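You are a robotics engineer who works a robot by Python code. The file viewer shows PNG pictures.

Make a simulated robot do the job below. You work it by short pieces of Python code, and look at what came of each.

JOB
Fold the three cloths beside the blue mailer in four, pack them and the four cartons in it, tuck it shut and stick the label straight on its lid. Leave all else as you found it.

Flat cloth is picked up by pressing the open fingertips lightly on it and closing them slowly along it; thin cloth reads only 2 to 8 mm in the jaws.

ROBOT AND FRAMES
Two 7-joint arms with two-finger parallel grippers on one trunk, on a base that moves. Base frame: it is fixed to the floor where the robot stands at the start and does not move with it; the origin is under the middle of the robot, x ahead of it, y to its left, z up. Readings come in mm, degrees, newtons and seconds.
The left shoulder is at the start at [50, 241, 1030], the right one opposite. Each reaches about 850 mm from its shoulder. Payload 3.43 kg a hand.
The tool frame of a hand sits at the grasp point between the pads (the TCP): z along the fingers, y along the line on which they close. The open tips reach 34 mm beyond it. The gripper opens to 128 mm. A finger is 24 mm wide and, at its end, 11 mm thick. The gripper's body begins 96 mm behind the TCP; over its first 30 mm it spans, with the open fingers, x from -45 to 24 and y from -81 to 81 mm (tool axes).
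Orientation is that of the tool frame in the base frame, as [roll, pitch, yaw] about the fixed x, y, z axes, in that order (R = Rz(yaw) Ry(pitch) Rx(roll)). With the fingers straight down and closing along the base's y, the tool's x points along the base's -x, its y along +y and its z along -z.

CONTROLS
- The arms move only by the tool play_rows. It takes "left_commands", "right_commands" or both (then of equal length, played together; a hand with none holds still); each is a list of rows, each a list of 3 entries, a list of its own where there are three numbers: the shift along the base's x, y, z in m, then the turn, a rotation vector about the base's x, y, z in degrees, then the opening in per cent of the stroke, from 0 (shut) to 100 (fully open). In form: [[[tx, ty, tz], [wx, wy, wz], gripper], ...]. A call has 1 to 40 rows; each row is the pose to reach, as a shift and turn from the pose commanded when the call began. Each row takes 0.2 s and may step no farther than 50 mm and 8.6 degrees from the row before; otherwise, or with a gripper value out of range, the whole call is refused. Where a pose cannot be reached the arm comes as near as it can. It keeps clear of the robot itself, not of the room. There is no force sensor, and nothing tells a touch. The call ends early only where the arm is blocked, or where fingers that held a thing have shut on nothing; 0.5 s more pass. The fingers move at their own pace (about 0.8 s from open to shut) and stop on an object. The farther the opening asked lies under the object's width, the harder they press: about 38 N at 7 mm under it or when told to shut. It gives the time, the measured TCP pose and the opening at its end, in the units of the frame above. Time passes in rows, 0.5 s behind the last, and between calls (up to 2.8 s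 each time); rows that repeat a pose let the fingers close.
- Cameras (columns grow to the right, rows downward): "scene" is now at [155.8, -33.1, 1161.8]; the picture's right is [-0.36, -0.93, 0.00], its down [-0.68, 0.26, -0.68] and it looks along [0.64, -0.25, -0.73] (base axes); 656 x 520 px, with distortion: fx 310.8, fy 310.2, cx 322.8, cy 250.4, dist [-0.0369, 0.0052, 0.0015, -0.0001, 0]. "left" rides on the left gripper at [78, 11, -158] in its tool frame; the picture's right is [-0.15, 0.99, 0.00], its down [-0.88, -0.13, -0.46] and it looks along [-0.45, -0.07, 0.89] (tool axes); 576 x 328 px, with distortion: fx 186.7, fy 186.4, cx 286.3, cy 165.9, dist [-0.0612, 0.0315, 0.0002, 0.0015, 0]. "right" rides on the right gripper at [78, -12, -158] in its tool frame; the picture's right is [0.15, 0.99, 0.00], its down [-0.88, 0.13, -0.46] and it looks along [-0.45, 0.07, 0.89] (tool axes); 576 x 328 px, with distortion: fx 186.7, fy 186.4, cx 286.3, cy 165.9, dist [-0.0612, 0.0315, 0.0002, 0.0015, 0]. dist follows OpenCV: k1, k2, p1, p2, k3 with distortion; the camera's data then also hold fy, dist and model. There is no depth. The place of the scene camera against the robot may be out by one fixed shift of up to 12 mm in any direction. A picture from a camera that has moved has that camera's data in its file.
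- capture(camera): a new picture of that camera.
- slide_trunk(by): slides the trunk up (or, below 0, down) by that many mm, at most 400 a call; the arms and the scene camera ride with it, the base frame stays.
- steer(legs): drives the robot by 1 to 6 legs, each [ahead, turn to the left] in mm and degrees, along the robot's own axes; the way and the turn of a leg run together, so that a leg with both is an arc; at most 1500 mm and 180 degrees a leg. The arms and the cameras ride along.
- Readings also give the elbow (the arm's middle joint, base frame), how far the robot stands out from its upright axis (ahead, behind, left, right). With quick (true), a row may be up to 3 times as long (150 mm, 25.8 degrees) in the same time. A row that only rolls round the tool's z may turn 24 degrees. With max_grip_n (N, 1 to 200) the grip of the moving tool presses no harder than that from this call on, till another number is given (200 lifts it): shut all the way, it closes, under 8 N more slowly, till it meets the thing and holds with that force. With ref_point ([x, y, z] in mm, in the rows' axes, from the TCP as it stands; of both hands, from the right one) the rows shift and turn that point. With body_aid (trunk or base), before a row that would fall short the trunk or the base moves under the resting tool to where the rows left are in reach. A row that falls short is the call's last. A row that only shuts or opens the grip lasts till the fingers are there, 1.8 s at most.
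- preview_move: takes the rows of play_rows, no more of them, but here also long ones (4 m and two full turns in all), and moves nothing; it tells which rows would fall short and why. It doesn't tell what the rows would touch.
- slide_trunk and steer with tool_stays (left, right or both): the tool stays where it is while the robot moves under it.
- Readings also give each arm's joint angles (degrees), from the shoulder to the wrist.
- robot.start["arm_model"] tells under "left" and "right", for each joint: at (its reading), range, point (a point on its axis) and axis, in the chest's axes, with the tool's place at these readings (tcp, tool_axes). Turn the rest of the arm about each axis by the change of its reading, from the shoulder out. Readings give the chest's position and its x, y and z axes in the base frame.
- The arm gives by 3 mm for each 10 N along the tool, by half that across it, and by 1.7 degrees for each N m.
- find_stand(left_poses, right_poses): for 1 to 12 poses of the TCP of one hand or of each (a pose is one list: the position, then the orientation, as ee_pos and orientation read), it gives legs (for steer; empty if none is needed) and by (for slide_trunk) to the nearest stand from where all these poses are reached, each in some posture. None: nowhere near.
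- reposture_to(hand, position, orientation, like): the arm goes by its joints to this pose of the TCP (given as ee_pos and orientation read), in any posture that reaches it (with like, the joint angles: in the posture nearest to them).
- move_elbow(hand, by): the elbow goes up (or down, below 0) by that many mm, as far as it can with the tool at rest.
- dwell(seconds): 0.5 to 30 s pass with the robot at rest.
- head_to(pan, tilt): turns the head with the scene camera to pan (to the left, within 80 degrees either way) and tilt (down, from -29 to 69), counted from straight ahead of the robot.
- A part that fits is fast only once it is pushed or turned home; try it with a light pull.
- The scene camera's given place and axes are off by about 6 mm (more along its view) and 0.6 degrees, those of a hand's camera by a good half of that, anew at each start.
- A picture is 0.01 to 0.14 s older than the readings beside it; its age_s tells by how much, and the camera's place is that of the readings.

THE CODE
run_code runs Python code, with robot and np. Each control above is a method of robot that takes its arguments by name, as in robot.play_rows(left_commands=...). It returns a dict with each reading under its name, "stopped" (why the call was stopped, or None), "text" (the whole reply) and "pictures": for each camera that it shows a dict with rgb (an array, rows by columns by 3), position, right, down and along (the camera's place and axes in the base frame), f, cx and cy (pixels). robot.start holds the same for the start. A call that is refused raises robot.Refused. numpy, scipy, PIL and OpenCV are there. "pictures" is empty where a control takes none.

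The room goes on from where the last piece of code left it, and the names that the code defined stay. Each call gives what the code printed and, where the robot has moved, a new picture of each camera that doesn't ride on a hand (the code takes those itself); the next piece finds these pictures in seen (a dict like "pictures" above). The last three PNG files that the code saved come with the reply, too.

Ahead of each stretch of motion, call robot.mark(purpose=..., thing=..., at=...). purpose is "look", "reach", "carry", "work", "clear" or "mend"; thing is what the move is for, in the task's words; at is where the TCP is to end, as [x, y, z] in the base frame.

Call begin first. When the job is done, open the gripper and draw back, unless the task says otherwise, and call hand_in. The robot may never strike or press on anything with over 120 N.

Request:
begin()

```text
The code runs in /workdir/runs/start0.
time_s: 0.0
left_ee_pos: [437.9, 47.1, 942.9]
left_orientation: [-179.9, -0.1, 179.9]
left_width: 128.1
left_joint angles: [111.6, 19.2, -90.7, 90.2, -69.4, 96.2, -108.1]
left_elbow: [328.0, 324.0, 1139.0]
right_ee_pos: [287.2, -236.6, 1034.4]
right_orientation: [-179.9, -0.1, 179.9]
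right_width: 128.1
right_joint angles: [-7.7, 131.5, 45.4, 120.3, -38.1, 92.5, -128.1]
right_elbow: [93.0, -464.0, 1242.0]
trunk travel left (down, up): [-201.0, 200.0]
robot x, y, heading: [-0.9, 3.0, 0.0]
stands out: [480.0, 280.0, 380.0, 540.0]
chest position: [0.0, -0.0, 1029.7]
chest axes: [[1.0, 0.0, 0.0], [0.0, 1.0, 0.0], [0.0, 0.0, 1.0]]
head pan, tilt: [-21.1, 46.9]
at 0 s; pictures: scene
```

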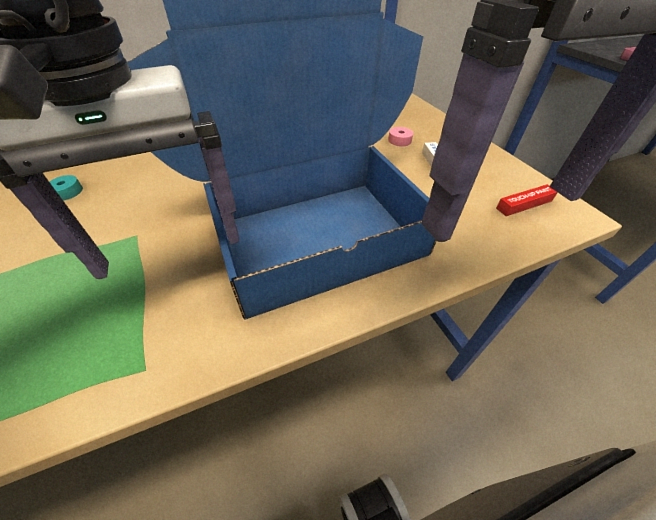

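```python
import numpy as np, cv2
from PIL import Image
print(robot.start.keys())
print(robot.start['text'] if 'text' in robot.start else '')
print(robot.start['arm_model'])
def save(p,name,scale=2):
    im=Image.fromarray(p['rgb'])
    im=im.resize((im.width*scale,im.height*scale),Image.LANCZOS)
    im.save(name)
r=robot.capture(camera='left'); print(r.keys()); pl=r['pictures']['left']; save(pl,'l.png')
r=robot.capture(camera='right'); pr=r['pictures']['right']; save(pr,'r.png')
r=robot.capture(camera='scene'); ps=r['pictures']['scene']; save(ps,'s.png')
print({k:v for k,v in ps.items() if k!='rgb'})
print(r['text'])
```

```text
dict_keys(['stopped', 'text', 'time_s', 'left_ee_pos', 'left_orientation', 'left_width', 'left_joint angles', 'left_elbow', 'right_ee_pos', 'right_orientation', 'right_width', 'right_joint angles', 'right_elbow', 'trunk travel left (down, up)', 'robot x, y, heading', 'stands out', 'chest position', 'chest axes', 'head pan, tilt', 'pictures', 'arm_model'])
time_s: 0.0
left_ee_pos: [437.9, 47.1, 942.9]
left_orientation: [-179.9, -0.1, 179.9]
left_width: 128.1
left_joint angles: [111.6, 19.2, -90.7, 90.2, -69.4, 96.2, -108.1]
left_elbow: [328.0, 324.0, 1139.0]
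right_ee_pos: [287.2, -236.6, 1034.4]
right_orientation: [-179.9, -0.1, 179.9]
right_width: 128.1
right_joint angles: [-7.7, 131.5, 45.4, 120.3, -38.1, 92.5, -128.1]
right_elbow: [93.0, -464.0, 1242.0]
trunk travel left (down, up): [-201.0, 200.0]
robot x, y, heading: [-0.9, 3.0, 0.0]
stands out: [480.0, 280.0, 380.0, 540.0]
chest position: [0.0, -0.0, 1029.7]
chest axes: [[1.0, 0.0, 0.0], [0.0, 1.0, 0.0], [0.0, 0.0, 1.0]]
head pan, tilt: [-21.1, 46.9]
{'left': {'at': [111.56, 19.24, -90.71, 90.23, -69.44, 96.19, -108.08], 'range': [[-66.0, 170.0], [-23.0, 147.0], [-147.0, 147.0], [2.0, 144.0], [-164.0, 164.0], [-115.0, 115.0], [-172.0, 172.0]], 'point': [[50.0, 176.7, 0.0], [50.0, 241.1, 0.0], [131.7, 271.8, 32.3], [328.4, 324.4, 109.8], [375.5, 240.2, 127.1], [438.2, 47.3, 149.2], [438.2, 47.3, 94.2]], 'axis': [[0.0, -1.0, 0.0], [-0.3675, 0.0, 0.93], [-0.8781, -0.3295, -0.347], [0.3637, 0.0116, -0.9315], [-0.3074, 0.9454, -0.1082], [0.951, 0.309, -0.0018], [0.0016, 0.0009, 1.0]], 'slides': [False, False, False, False, False, False, False], 'tcp': [437.9, 47.1, -86.8], 'tool_axes': [[-1.0, 0.0014, 0.0016], [0.0013, 1.0, -0.0009], [-0.0016, -0.0009, -1.0]]}, 'right': {'at': [-7.71, 131.54, 45.36, 120.35, -38.09, 92.52, -128.1], 'range': [[-66.0, 170.0], [-23.0, 147.0], [-147.0, 147.0], [2.0, 144.0], [-164.0, 164.0], [-115.0, 115.0], [-172.0, 172.0]], 'point': [[50.0, -176.8, 0.0], [50.0, -241.2, 0.0], [58.3, -310.8, 61.1], [93.0, -463.7, 212.4], [161.5, -396.5, 232.1], [287.5, -236.3, 240.7], [287.5, -236.4, 185.7]], 'axis': [[0.0, -1.0, 0.0], [-0.991, 0.0, 0.1342], [0.089, -0.7485, 0.6572], [-0.6344, 0.466, 0.6167], [0.6176, 0.7854, 0.0419], [-0.7861, 0.6182, 0.0004], [-0.0015, -0.0013, -1.0]], 'slides': [False, False, False, False, False, False, False], 'tcp': [287.2,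 -236.6, 4.7], 'tool_axes': [[-1.0, 0.0014, 0.0015], [0.0014, 1.0, -0.0013], [-0.0015, -0.0013, -1.0]]}}
dict_keys(['stopped', 'text', 'taken', 'pictures'])
{'position': array([ 155.8,  -33.1, 1161.8]), 'right': array([-0.3594, -0.9332,  0.    ]), 'down': array([-0.6814,  0.2624, -0.6832]), 'along': array([ 0.6376, -0.2456, -0.7302]), 'f': 310.8, 'cx': 322.8, 'cy': 250.4, 'fy': 310.2, 'dist': array([-0.0369,  0.0052,  0.0015, -0.0001,  0.    ]), 'model': 'radial', 'age_s': 0.03}
taken
at 0 s; pictures: l.png, r.png, s.png
```

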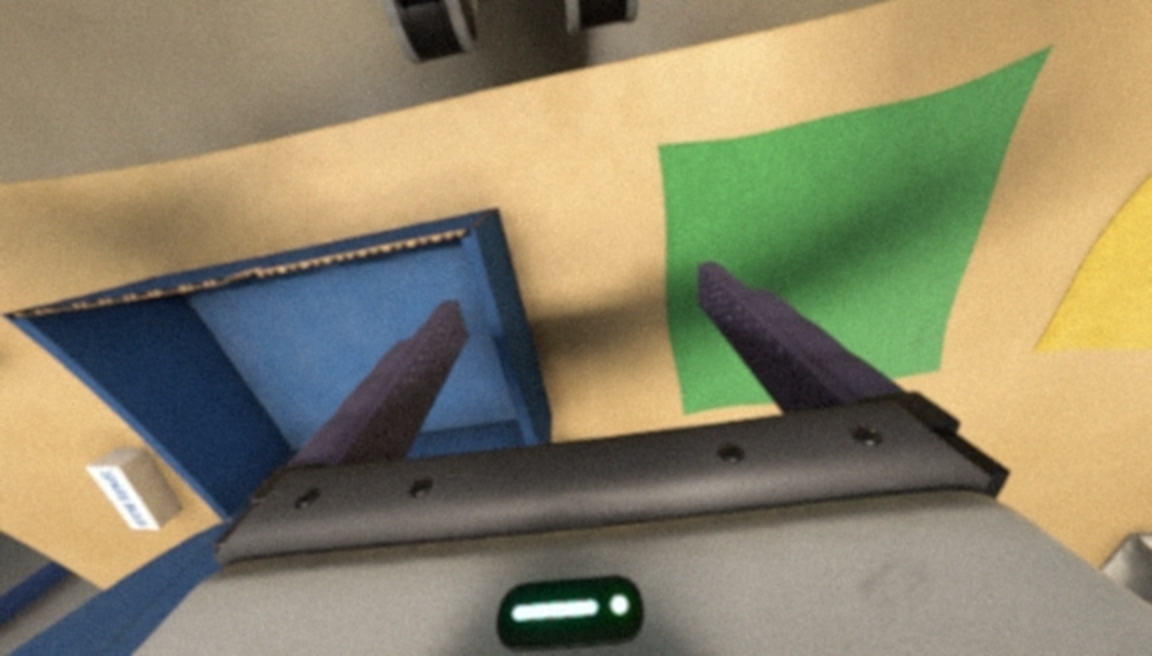

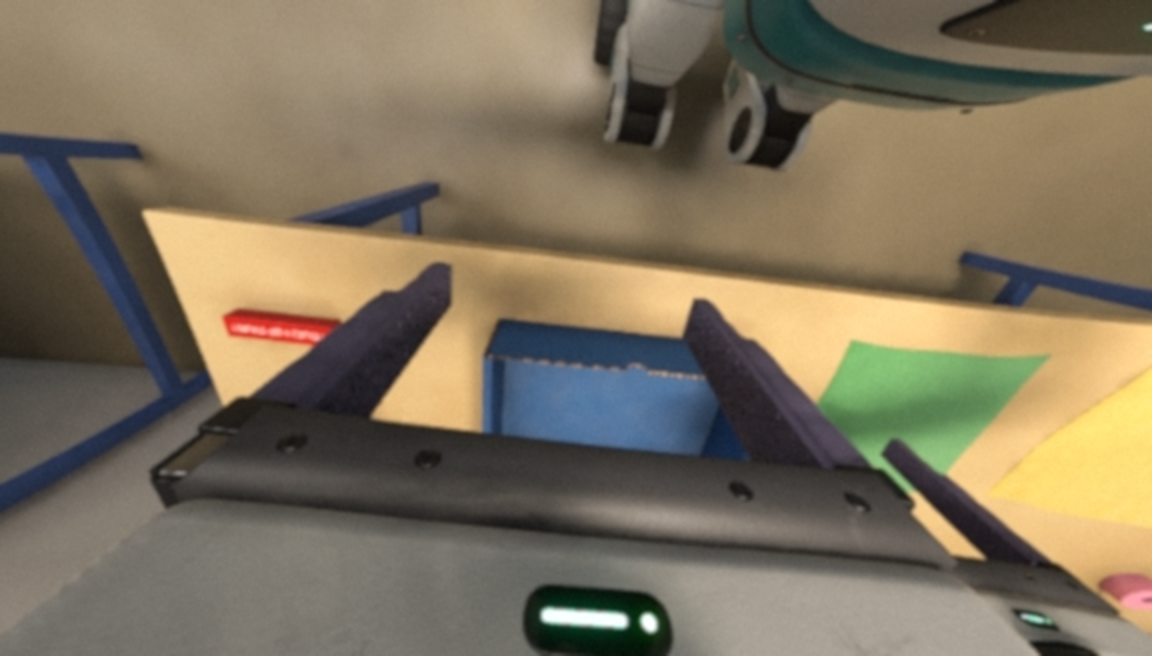

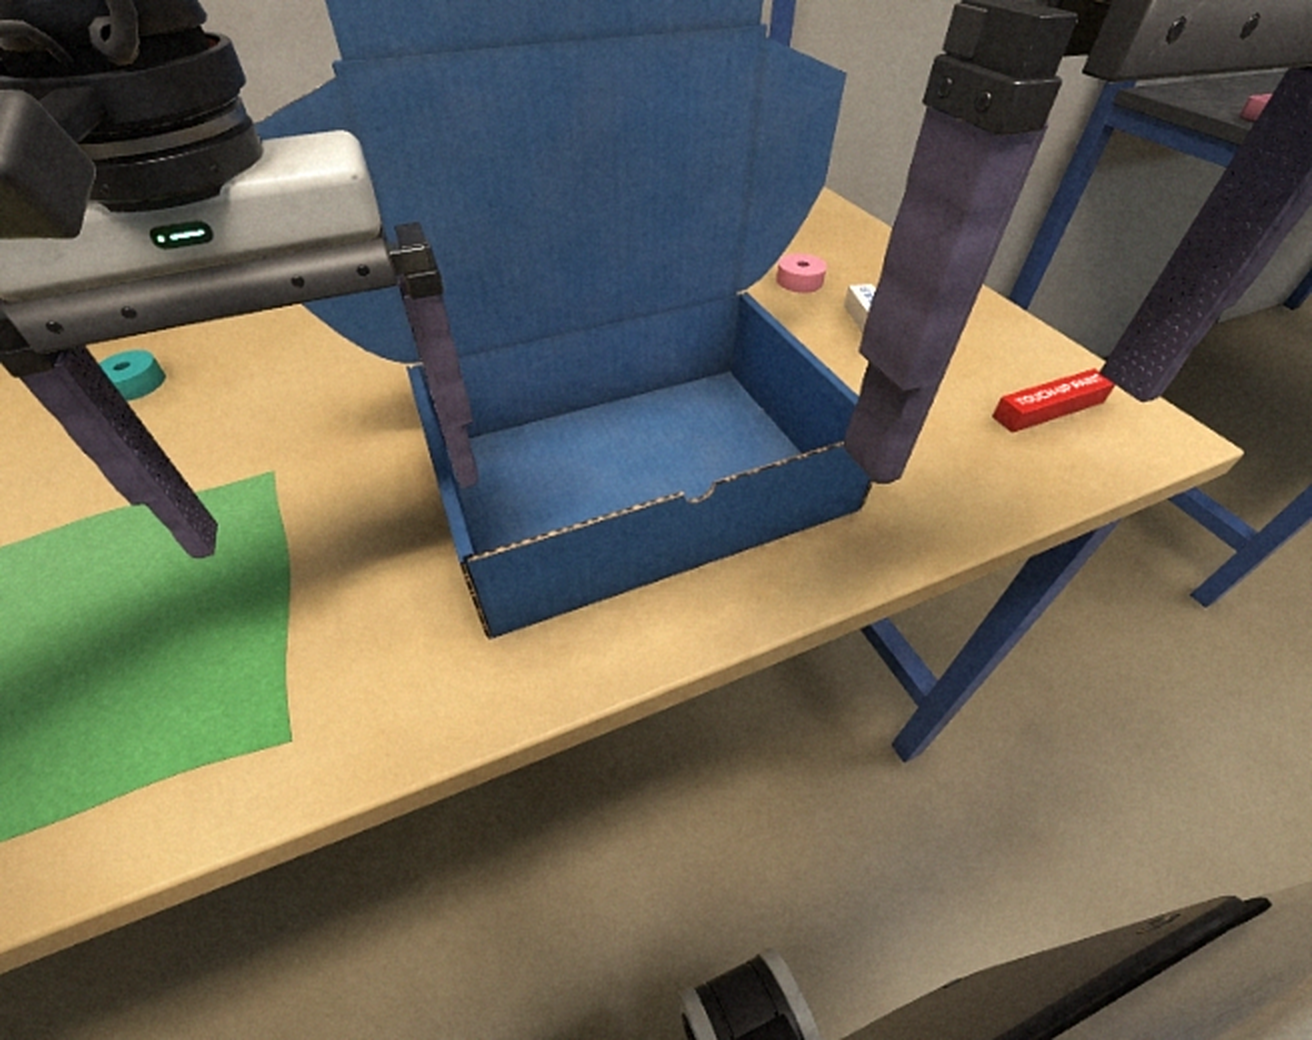

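```python
robot.mark(purpose='look',thing='the cloths, cartons and label on the table',at=[438,47,943])
P={}
r=robot.head_to(pan=35,tilt=35); print(r['text']); P['a']=r['pictures'].get('scene') or robot.capture(camera='scene')['pictures']['scene']; save(P['a'],'a.png')
print({k:v for k,v in P['a'].items() if k!='rgb'})
```

```text
time_s: 1.6
left_ee_pos: [437.9, 47.1, 942.9]
left_orientation: [-180.0, -0.1, 179.9]
left_width: 128.1
left_joint angles: [111.6, 19.2, -90.7, 90.2, -69.4, 96.2, -108.1]
left_elbow: [328.0, 324.0, 1139.0]
right_ee_pos: [287.2, -236.6, 1034.4]
right_orientation: [-179.9, -0.1, 179.9]
right_width: 128.1
right_joint angles: [-7.7, 131.5, 45.4, 120.3, -38.1, 92.5, -128.1]
right_elbow: [93.0, -464.0, 1242.0]
trunk travel left (down, up): [-201.0, 200.0]
robot x, y, heading: [-0.9, 3.0, 0.0]
stands out: [480.0, 280.0, 380.0, 540.0]
chest position: [0.0, -0.0, 1029.7]
chest axes: [[1.0, 0.0, 0.0], [0.0, 1.0, 0.0], [0.0, 0.0, 1.0]]
head pan, tilt: [35.0, 34.9]
{'position': array([ 154.1,   58.9, 1182.2]), 'right': array([ 0.5734, -0.8193,  0.    ]), 'down': array([-0.4691, -0.3283, -0.8198]), 'along': array([ 0.6717,  0.4701, -0.5726]), 'f': 310.8, 'cx': 322.8, 'cy': 250.4, 'fy': 310.2, 'dist': array([-0.0369,  0.0052,  0.0015, -0.0001,  0.    ]), 'model': 'radial', 'age_s': 0.04}
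at 2 s; pictures: scene, a.png
```

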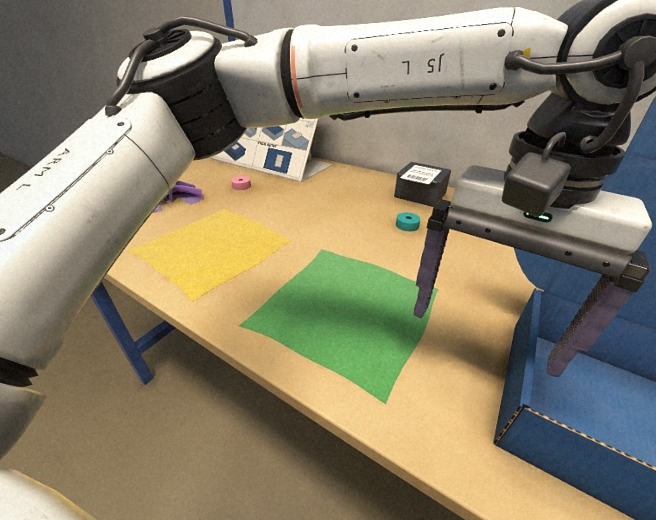

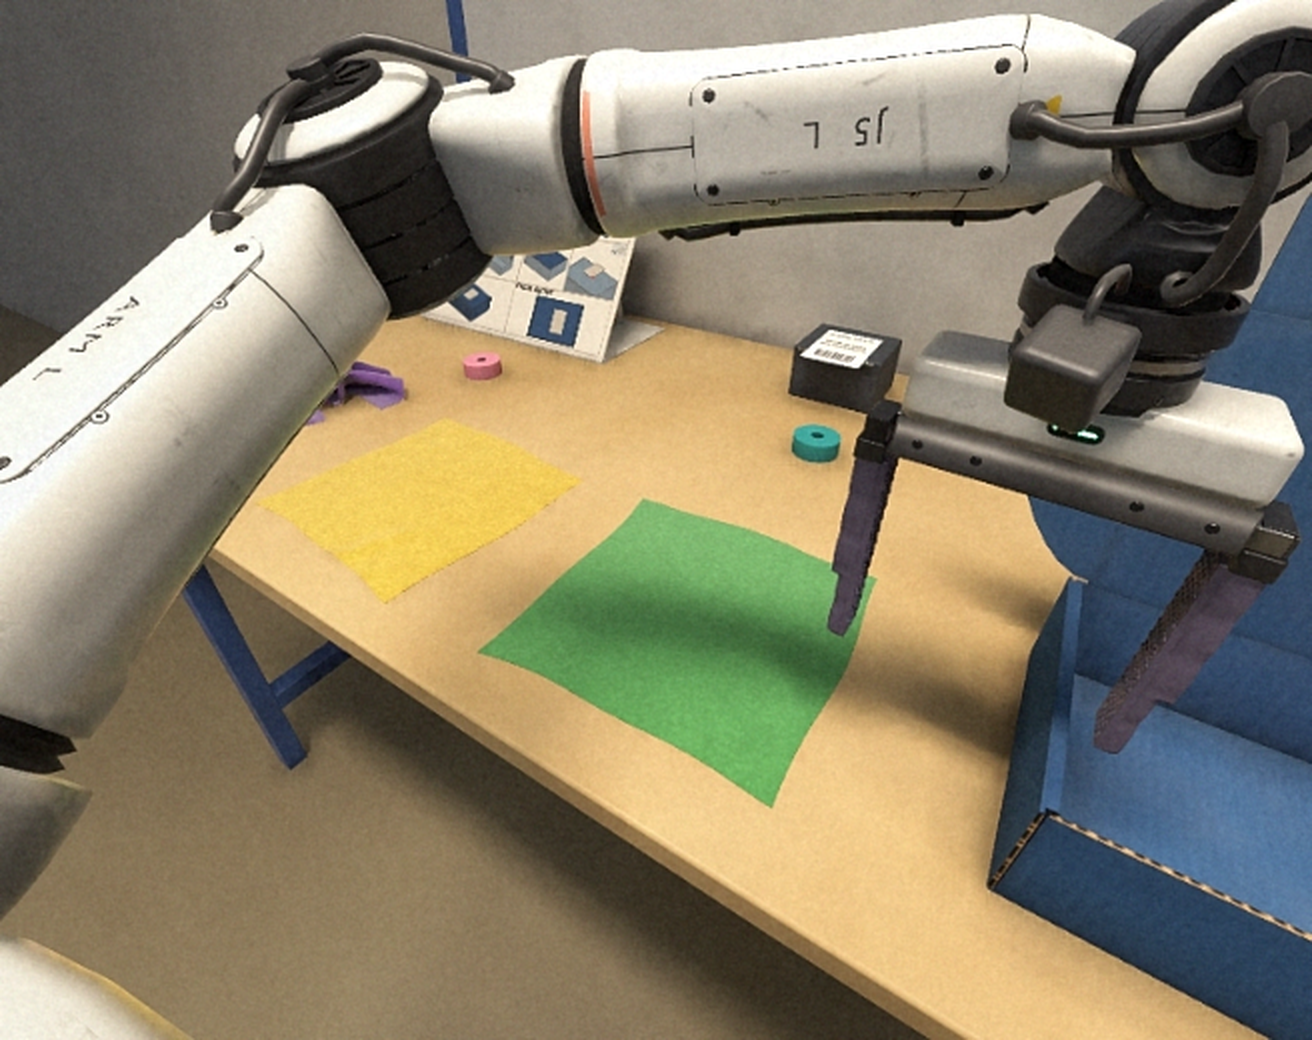

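```python
from scipy.spatial.transform import Rotation as Rot
def ray(p,u,v):
    K=np.array([[p['f'],0,p['cx']],[0,p.get('fy',p['f']),p['cy']],[0,0,1.]])
    n=cv2.undistortPointsIter(np.array([[[u,v]]],float),K,np.array(p['dist'],float),None,None,(cv2.TERM_CRITERIA_COUNT|cv2.TERM_CRITERIA_EPS,100,1e-9))[0,0]
    d=n[0]*np.array(p['right'])+n[1]*np.array(p['down'])+np.array(p['along'])
    return np.array(p['position'],float),d/np.linalg.norm(d)
def onz(p,u,v,z):
    o,d=ray(p,u,v); return o+d*(z-o[2])/d[2]
def proj(p,X):
    X=np.atleast_2d(np.array(X,float))-p['position']
    R=np.array([p['right'],p['down'],p['along']])
    c=X@R.T
    K=np.array([[p['f'],0,p['cx']],[0,p.get('fy',p['f']),p['cy']],[0,0,1.]])
    uv,_=cv2.projectPoints(c,np.zeros(3),np.zeros(3),K,np.array(p['dist'],float))
    return uv[:,0]
def tri(obs):
    A=np.zeros((3,3));b=np.zeros(3);rs=[]
    for p,u,v in obs:
        o,d=ray(p,u,v);M=np.eye(3)-np.outer(d,d);A+=M;b+=M@o;rs.append((o,M))
    X=np.linalg.solve(A,b)
    return X.round(1),[round(float(np.linalg.norm(M@(X-o))),1) for o,M in rs]
def crop(p,x0,y0,x1,y1,name,s=None,grid=True):
    im=Image.fromarray(p['rgb']).crop((x0,y0,x1,y1))
    if s is None: s=max(1,int(1200/max(x1-x0,y1-y0)))
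    im=im.resize((im.width*s,im.height*s),Image.BICUBIC)
    a=np.array(im)
    if grid:
        st=10 if (x1-x0)<=130 else (20 if (x1-x0)<=320 else 50)
        for x in range((x0//st+1)*st,x1,st):
            X=int((x-x0+0.5)*s); cv2.line(a,(X,0),(X,10),(255,255,255),1); cv2.putText(a,str(x),(X-12,22),0,0.4,(255,255,255),1)
        for y in range((y0//st+1)*st,y1,st):
            Y=int((y-y0+0.5)*s); cv2.line(a,(0,Y),(10,Y),(255,255,255),1); cv2.putText(a,str(y),(12,Y+4),0,0.4,(255,255,255),1)
    Image.fromarray(a).save(name)
pa=P['a']
print('green near right',tri([(ps,145.5,370.5),(pa,386.5,402.5),(pl,329.5,72.5),(pr,426,170.5)]))
print('green far right',tri([(ps,136.5,235.5),(pa,437.5,289),(pl,342,206.5)]))
print('green near left',tri([(pa,239,325.5),(pl,526,22.5),(pr,525,177)]))
print('box near left bottom',tri([(ps,245,317.5),(pa,494.5,443),(pl,248.5,104.5)]))
print('box near left top',tri([(ps,234.5,279),(pa,523,406),(pl,234,116)]))
```

```text
green near right (array([369.6, 115.2, 801.2]), [5.5, 3.1, 4.4, 2.4])
green far right (array([633. , 133.4, 789.5]), [1.7, 2.1, 3.1])
green near left (array([353.6, 364.4, 800.3]), [2.0, 2.9, 1.3])
box near left bottom (array([400.1, -12.1, 793.5]), [2.1, 2.1, 2.5])
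box near left top (array([401.1, -14.5, 875.7]), [2.6, 2.4, 2.6])
at 2 s; pictures: none, as the robot has not moved
```

```python
robot.mark(purpose='look',thing='the four cartons',at=[287,-237,1034])
def head(pan,tilt):
    r=robot.head_to(pan=pan,tilt=tilt)
    return r['pictures'].get('scene') or robot.capture(camera='scene')['pictures']['scene']
def cap(c): return robot.capture(camera=c)['pictures'][c]
P['b']=head(-45,25); save(P['b'],'b.png')
```

```text
at 4 s; pictures: scene, b.png
```

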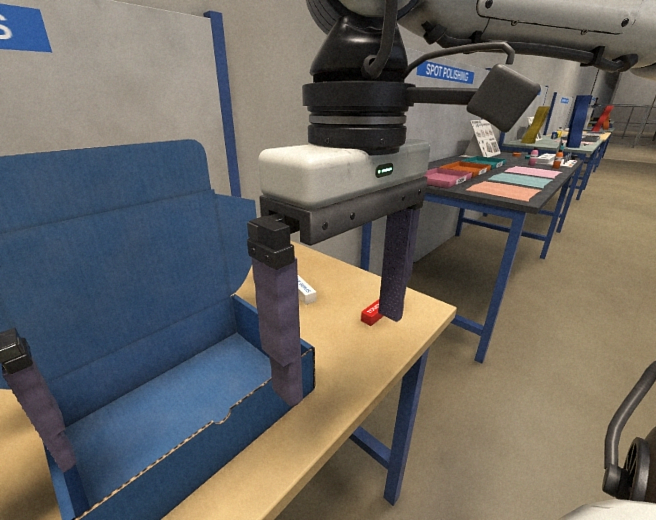

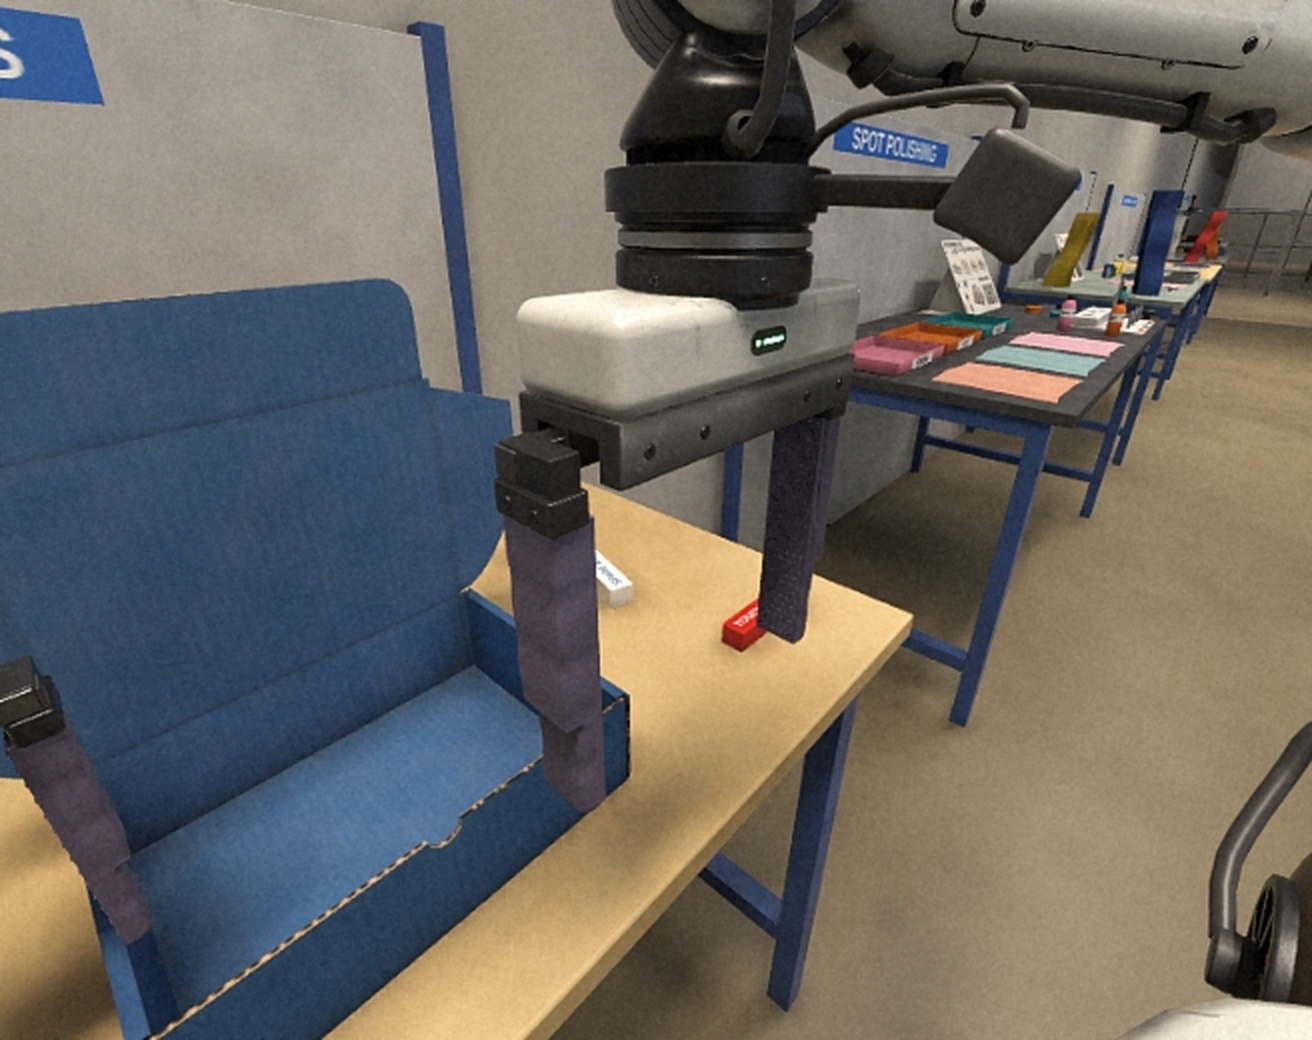

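```python
robot.mark(purpose='look',thing='the cloths, cartons and label on the table',at=[438,47,1143])
r=robot.slide_trunk(by=195); print(r['text'])
P['c']=head(-25,42); save(P['c'],'c.png')
P['cl']=cap('left'); P['cr']=cap('right')
P['d']=head(45,38); save(P['d'],'d.png')
save(P['cl'],'l.png')
```

```text
time_s: 6.6
left_ee_pos: [438.1, 47.2, 1137.6]
left_orientation: [-180.0, -0.1, 179.9]
left_width: 128.1
left_joint angles: [111.7, 19.2, -90.9, 90.2, -69.3, 96.1, -108.2]
left_elbow: [328.0, 324.0, 1335.0]
right_ee_pos: [287.3, -236.7, 1228.6]
right_orientation: [-179.9, -0.1, 179.9]
right_width: 128.1
right_joint angles: [-7.9, 131.5, 45.5, 120.4, -38.2, 92.5, -128.0]
right_elbow: [94.0, -464.0, 1436.0]
trunk travel left (down, up): [-396.0, 5.0]
robot x, y, heading: [-0.9, 3.0, 0.0]
stands out: [480.0, 280.0, 380.0, 540.0]
chest position: [-0.0, -0.0, 1224.5]
chest axes: [[1.0, 0.0, 0.0], [0.0, 1.0, 0.0], [0.0, 0.0, 1.0]]
head pan, tilt: [-45.0, 24.9]
at 10 s; pictures: scene, c.png, d.png, l.png
```

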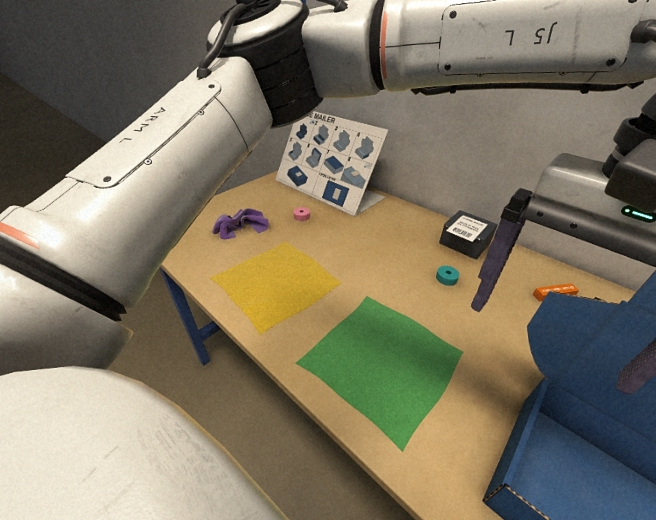

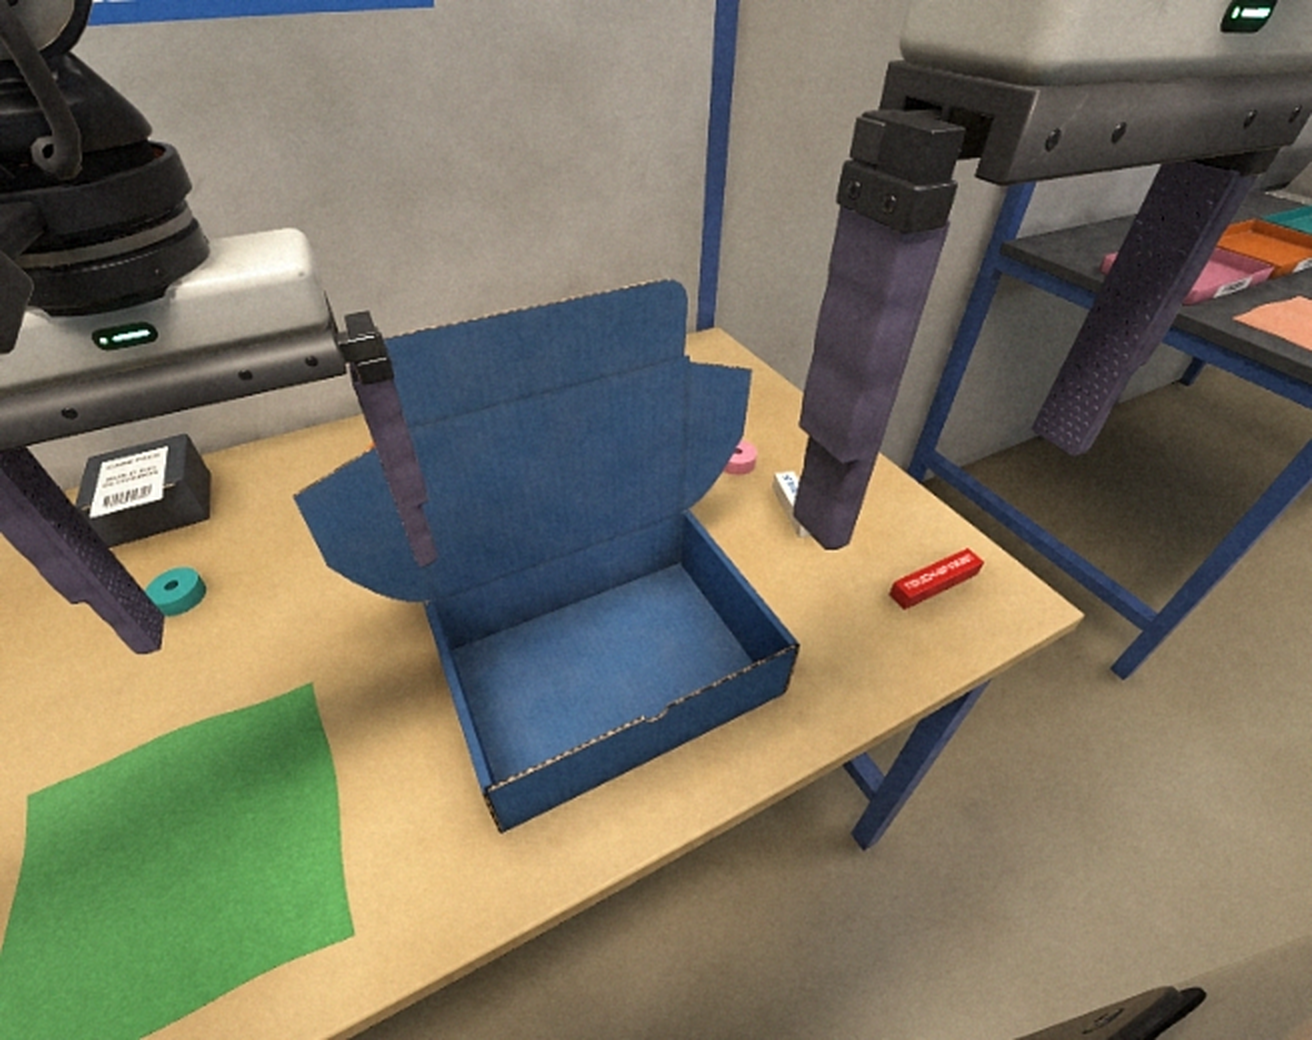

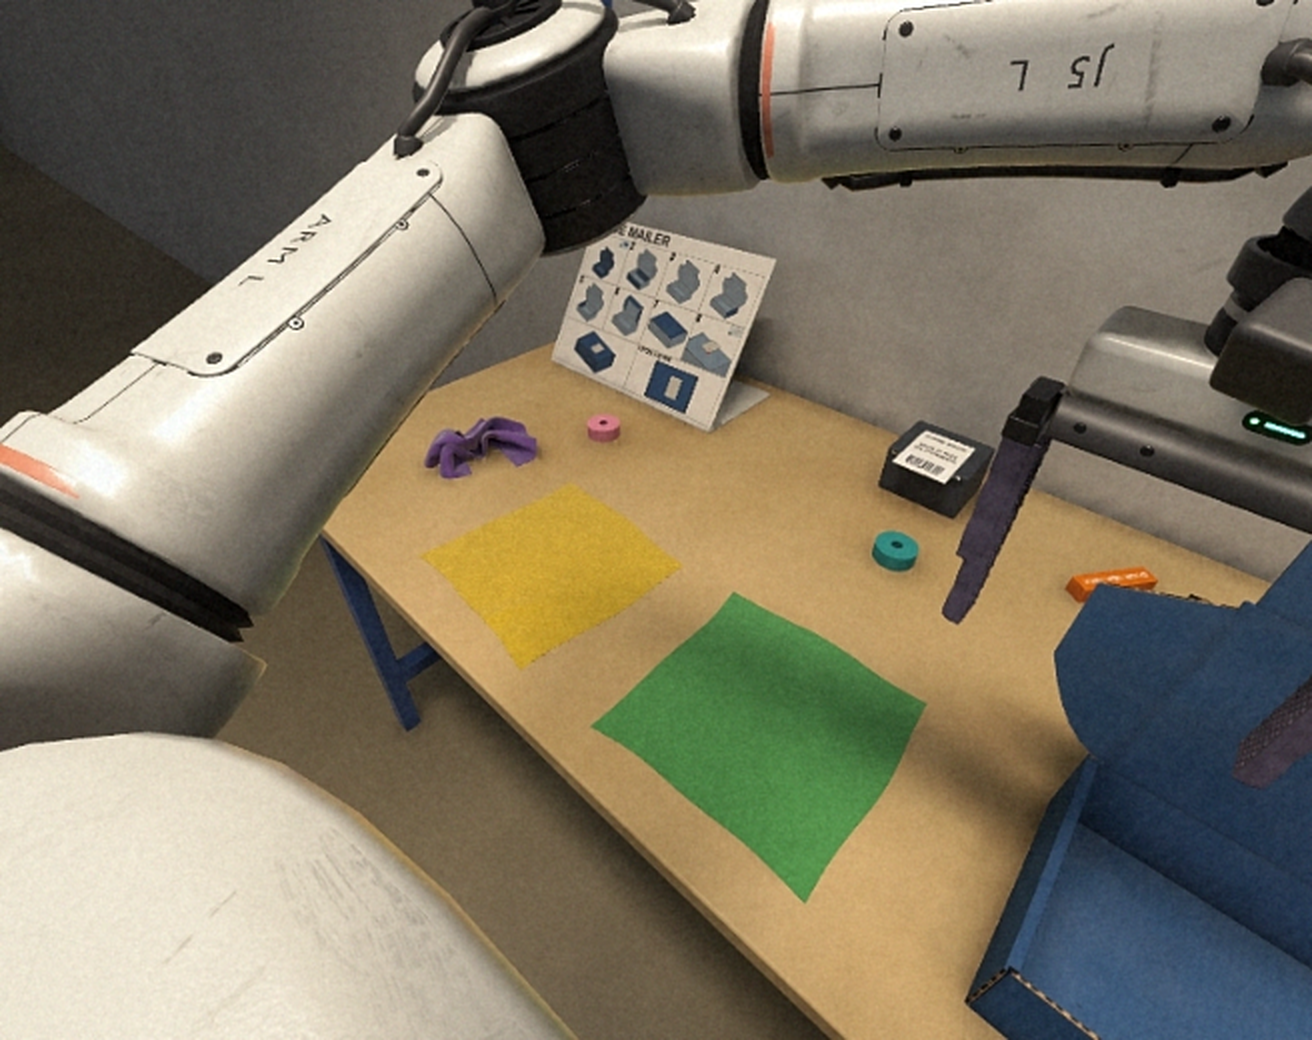

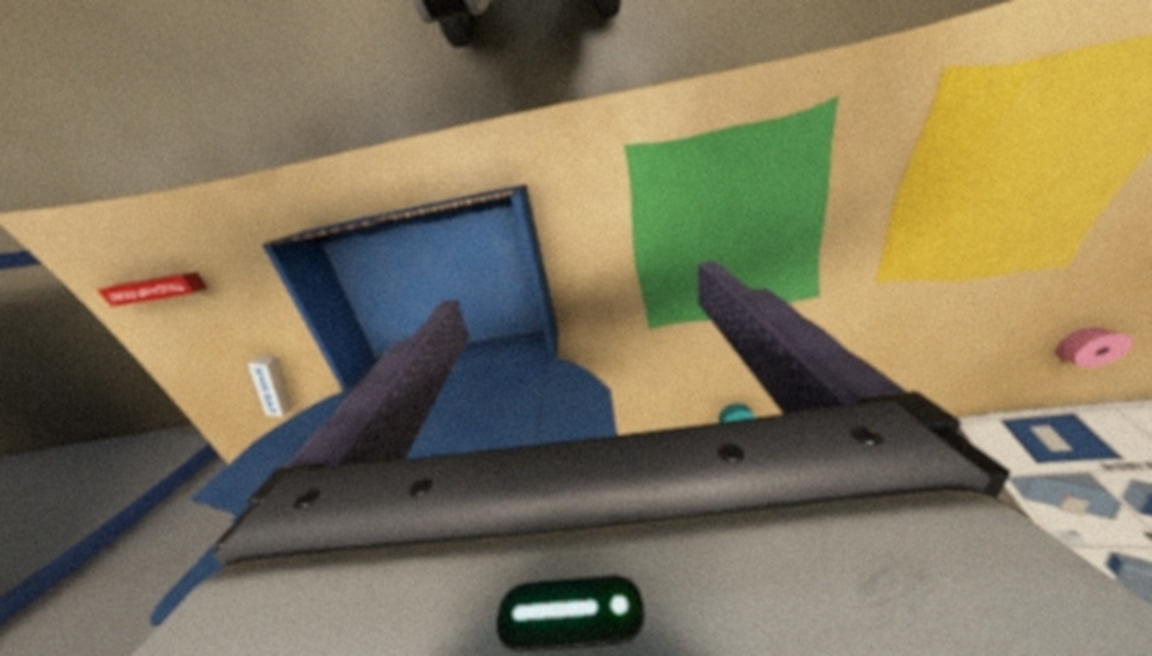

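```python
pd=P['d'];pc=P['c'];pcl=P['cl'];pcr=P['cr'];pb=P['b']
crop(pd,265,100,395,225,'card.png',grid=False)
crop(pd,420,190,620,330,'lab.png')
save(pcr,'r.png')
ZT=797
for n,(u,v) in dict(gNR=(402.5,450.5),gFR=(462.5,352),gFL=(367,296),gNL=(296,363),yNR=(262,334),yFR=(341,283),yFL=(285,242),yNL=(210,277),pur=(241,228),pink=(302,217),teal=(447,278),org=(556,295),cardR=(355,215),cardL=(277,180),tabL1=(161,263),tabL2=(210,197),tabB=(560,265),blk=(477,257),blk2=(440,242)).items():
    print(n,onz(pd,u,v,ZT).round(0))
for n,(u,v) in dict(gNR=(177,467.5),gFR=(156,341.5),tabNR=(541.5,308),tabFR=(359,164),edge=(165,518),boxNL=(251.5,415),boxNR=(392,347),red=(470,292),white=(398,256),pink=(371,232)).items():
    print(n,onz(pc,u,v,ZT).round(0))
print('gNR',tri([(ps,145.5,370.5),(pa,386.5,402.5),(pd,402.5,450.5),(pc,177,467.5)]))
```

```text
gNR [373. 116. 797.]
gFR [622. 131. 797.]
gFL [607. 379. 797.]
gNL [355. 363. 797.]
yNR [349. 472. 797.]
yFR [595. 457. 797.]
yFL [607. 704. 797.]
yNL [361. 724. 797.]
pur [554. 868. 797.]
pink [743. 776. 797.]
teal [812. 267. 797.]
org [954.  33. 797.]
cardR [884. 654. 797.]
cardL [ 867. 1072.  797.]
tabL1 [289. 879. 797.]
tabL2 [ 589. 1139.  797.]
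tabB [1097.   59.  797.]
blk [960. 247. 797.]
blk2 [950. 362. 797.]
gNR [367. 112. 797.]
gFR [619. 127. 797.]
tabNR [ 338. -679.  797.]
tabFR [1136. -654.  797.]
edge [310. 135. 797.]
boxNL [395. -15. 797.]
boxNR [ 403. -310.  797.]
red [ 446. -564.  797.]
white [ 624. -480.  797.]
pink [ 743. -468.  797.]
gNR (array([371.5, 114.2, 794.2]), [2.4, 3.7, 2.6, 3.4])
at 10 s; pictures: card.png, lab.png, r.png
```

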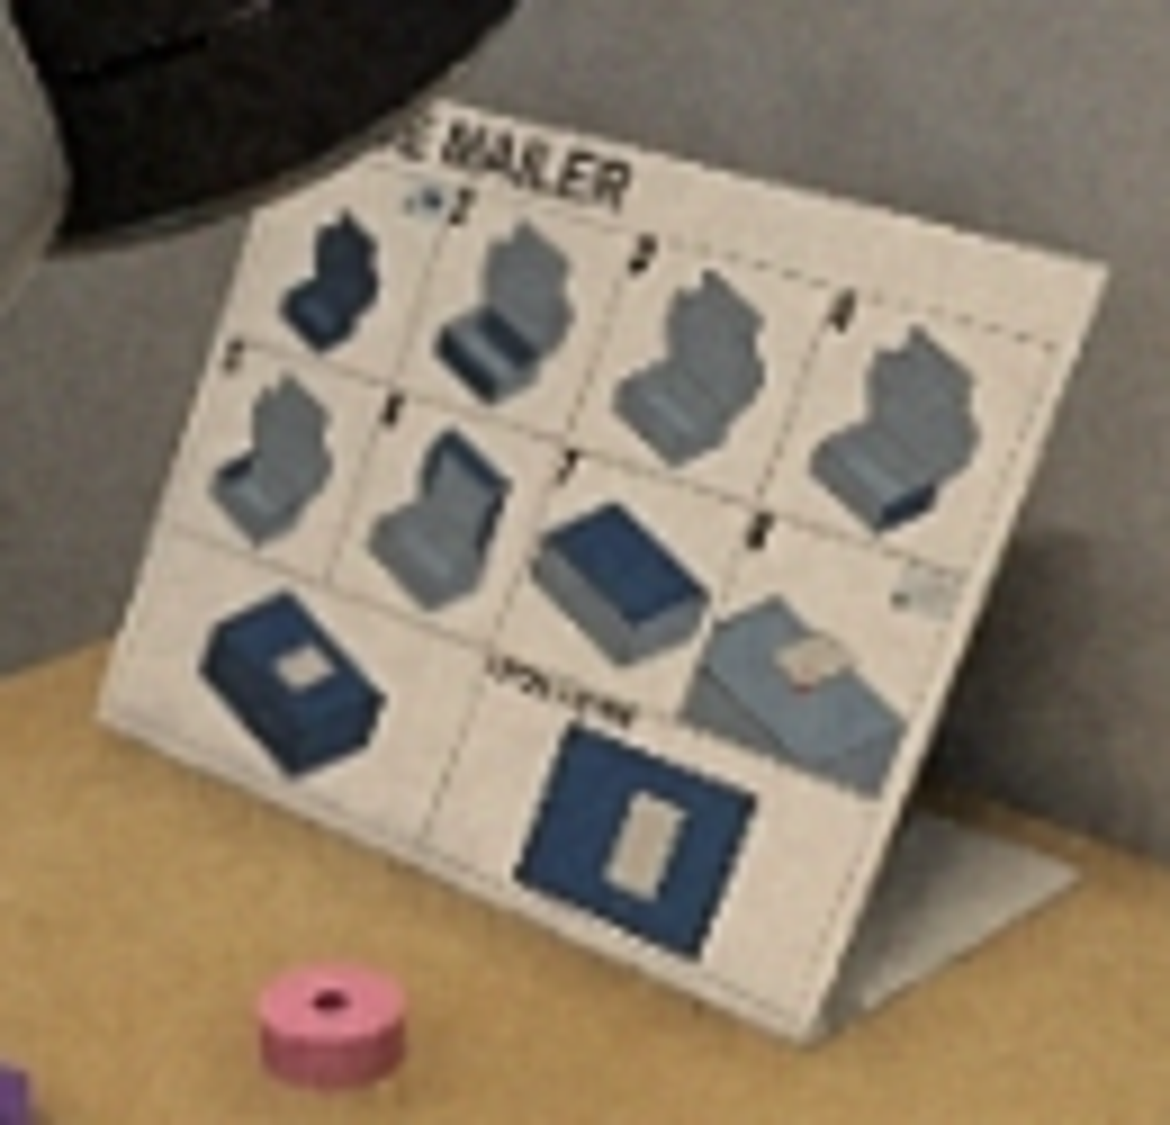

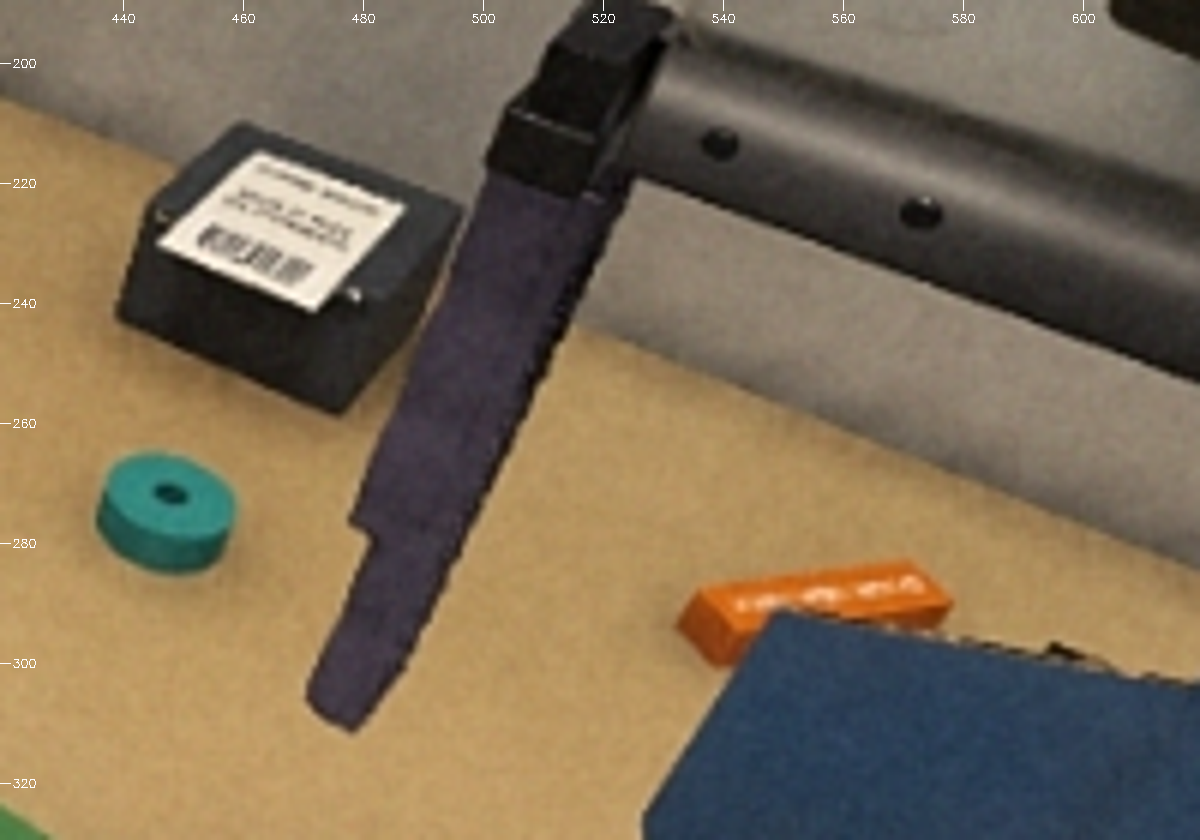

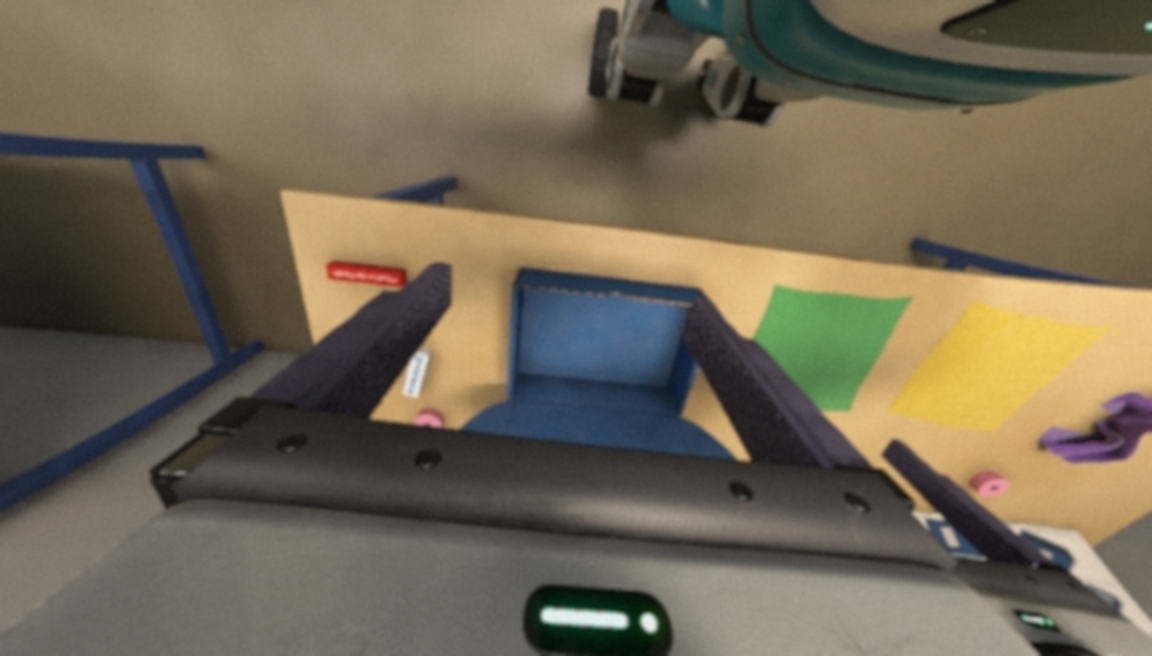

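```python
crop(pcr,280,0,576,120,'body.png')
crop(pc,130,120,430,430,'box.png')
crop(pb,200,180,440,420,'fing.png')
```

```text
at 10 s; pictures: body.png, box.png, fing.png
```

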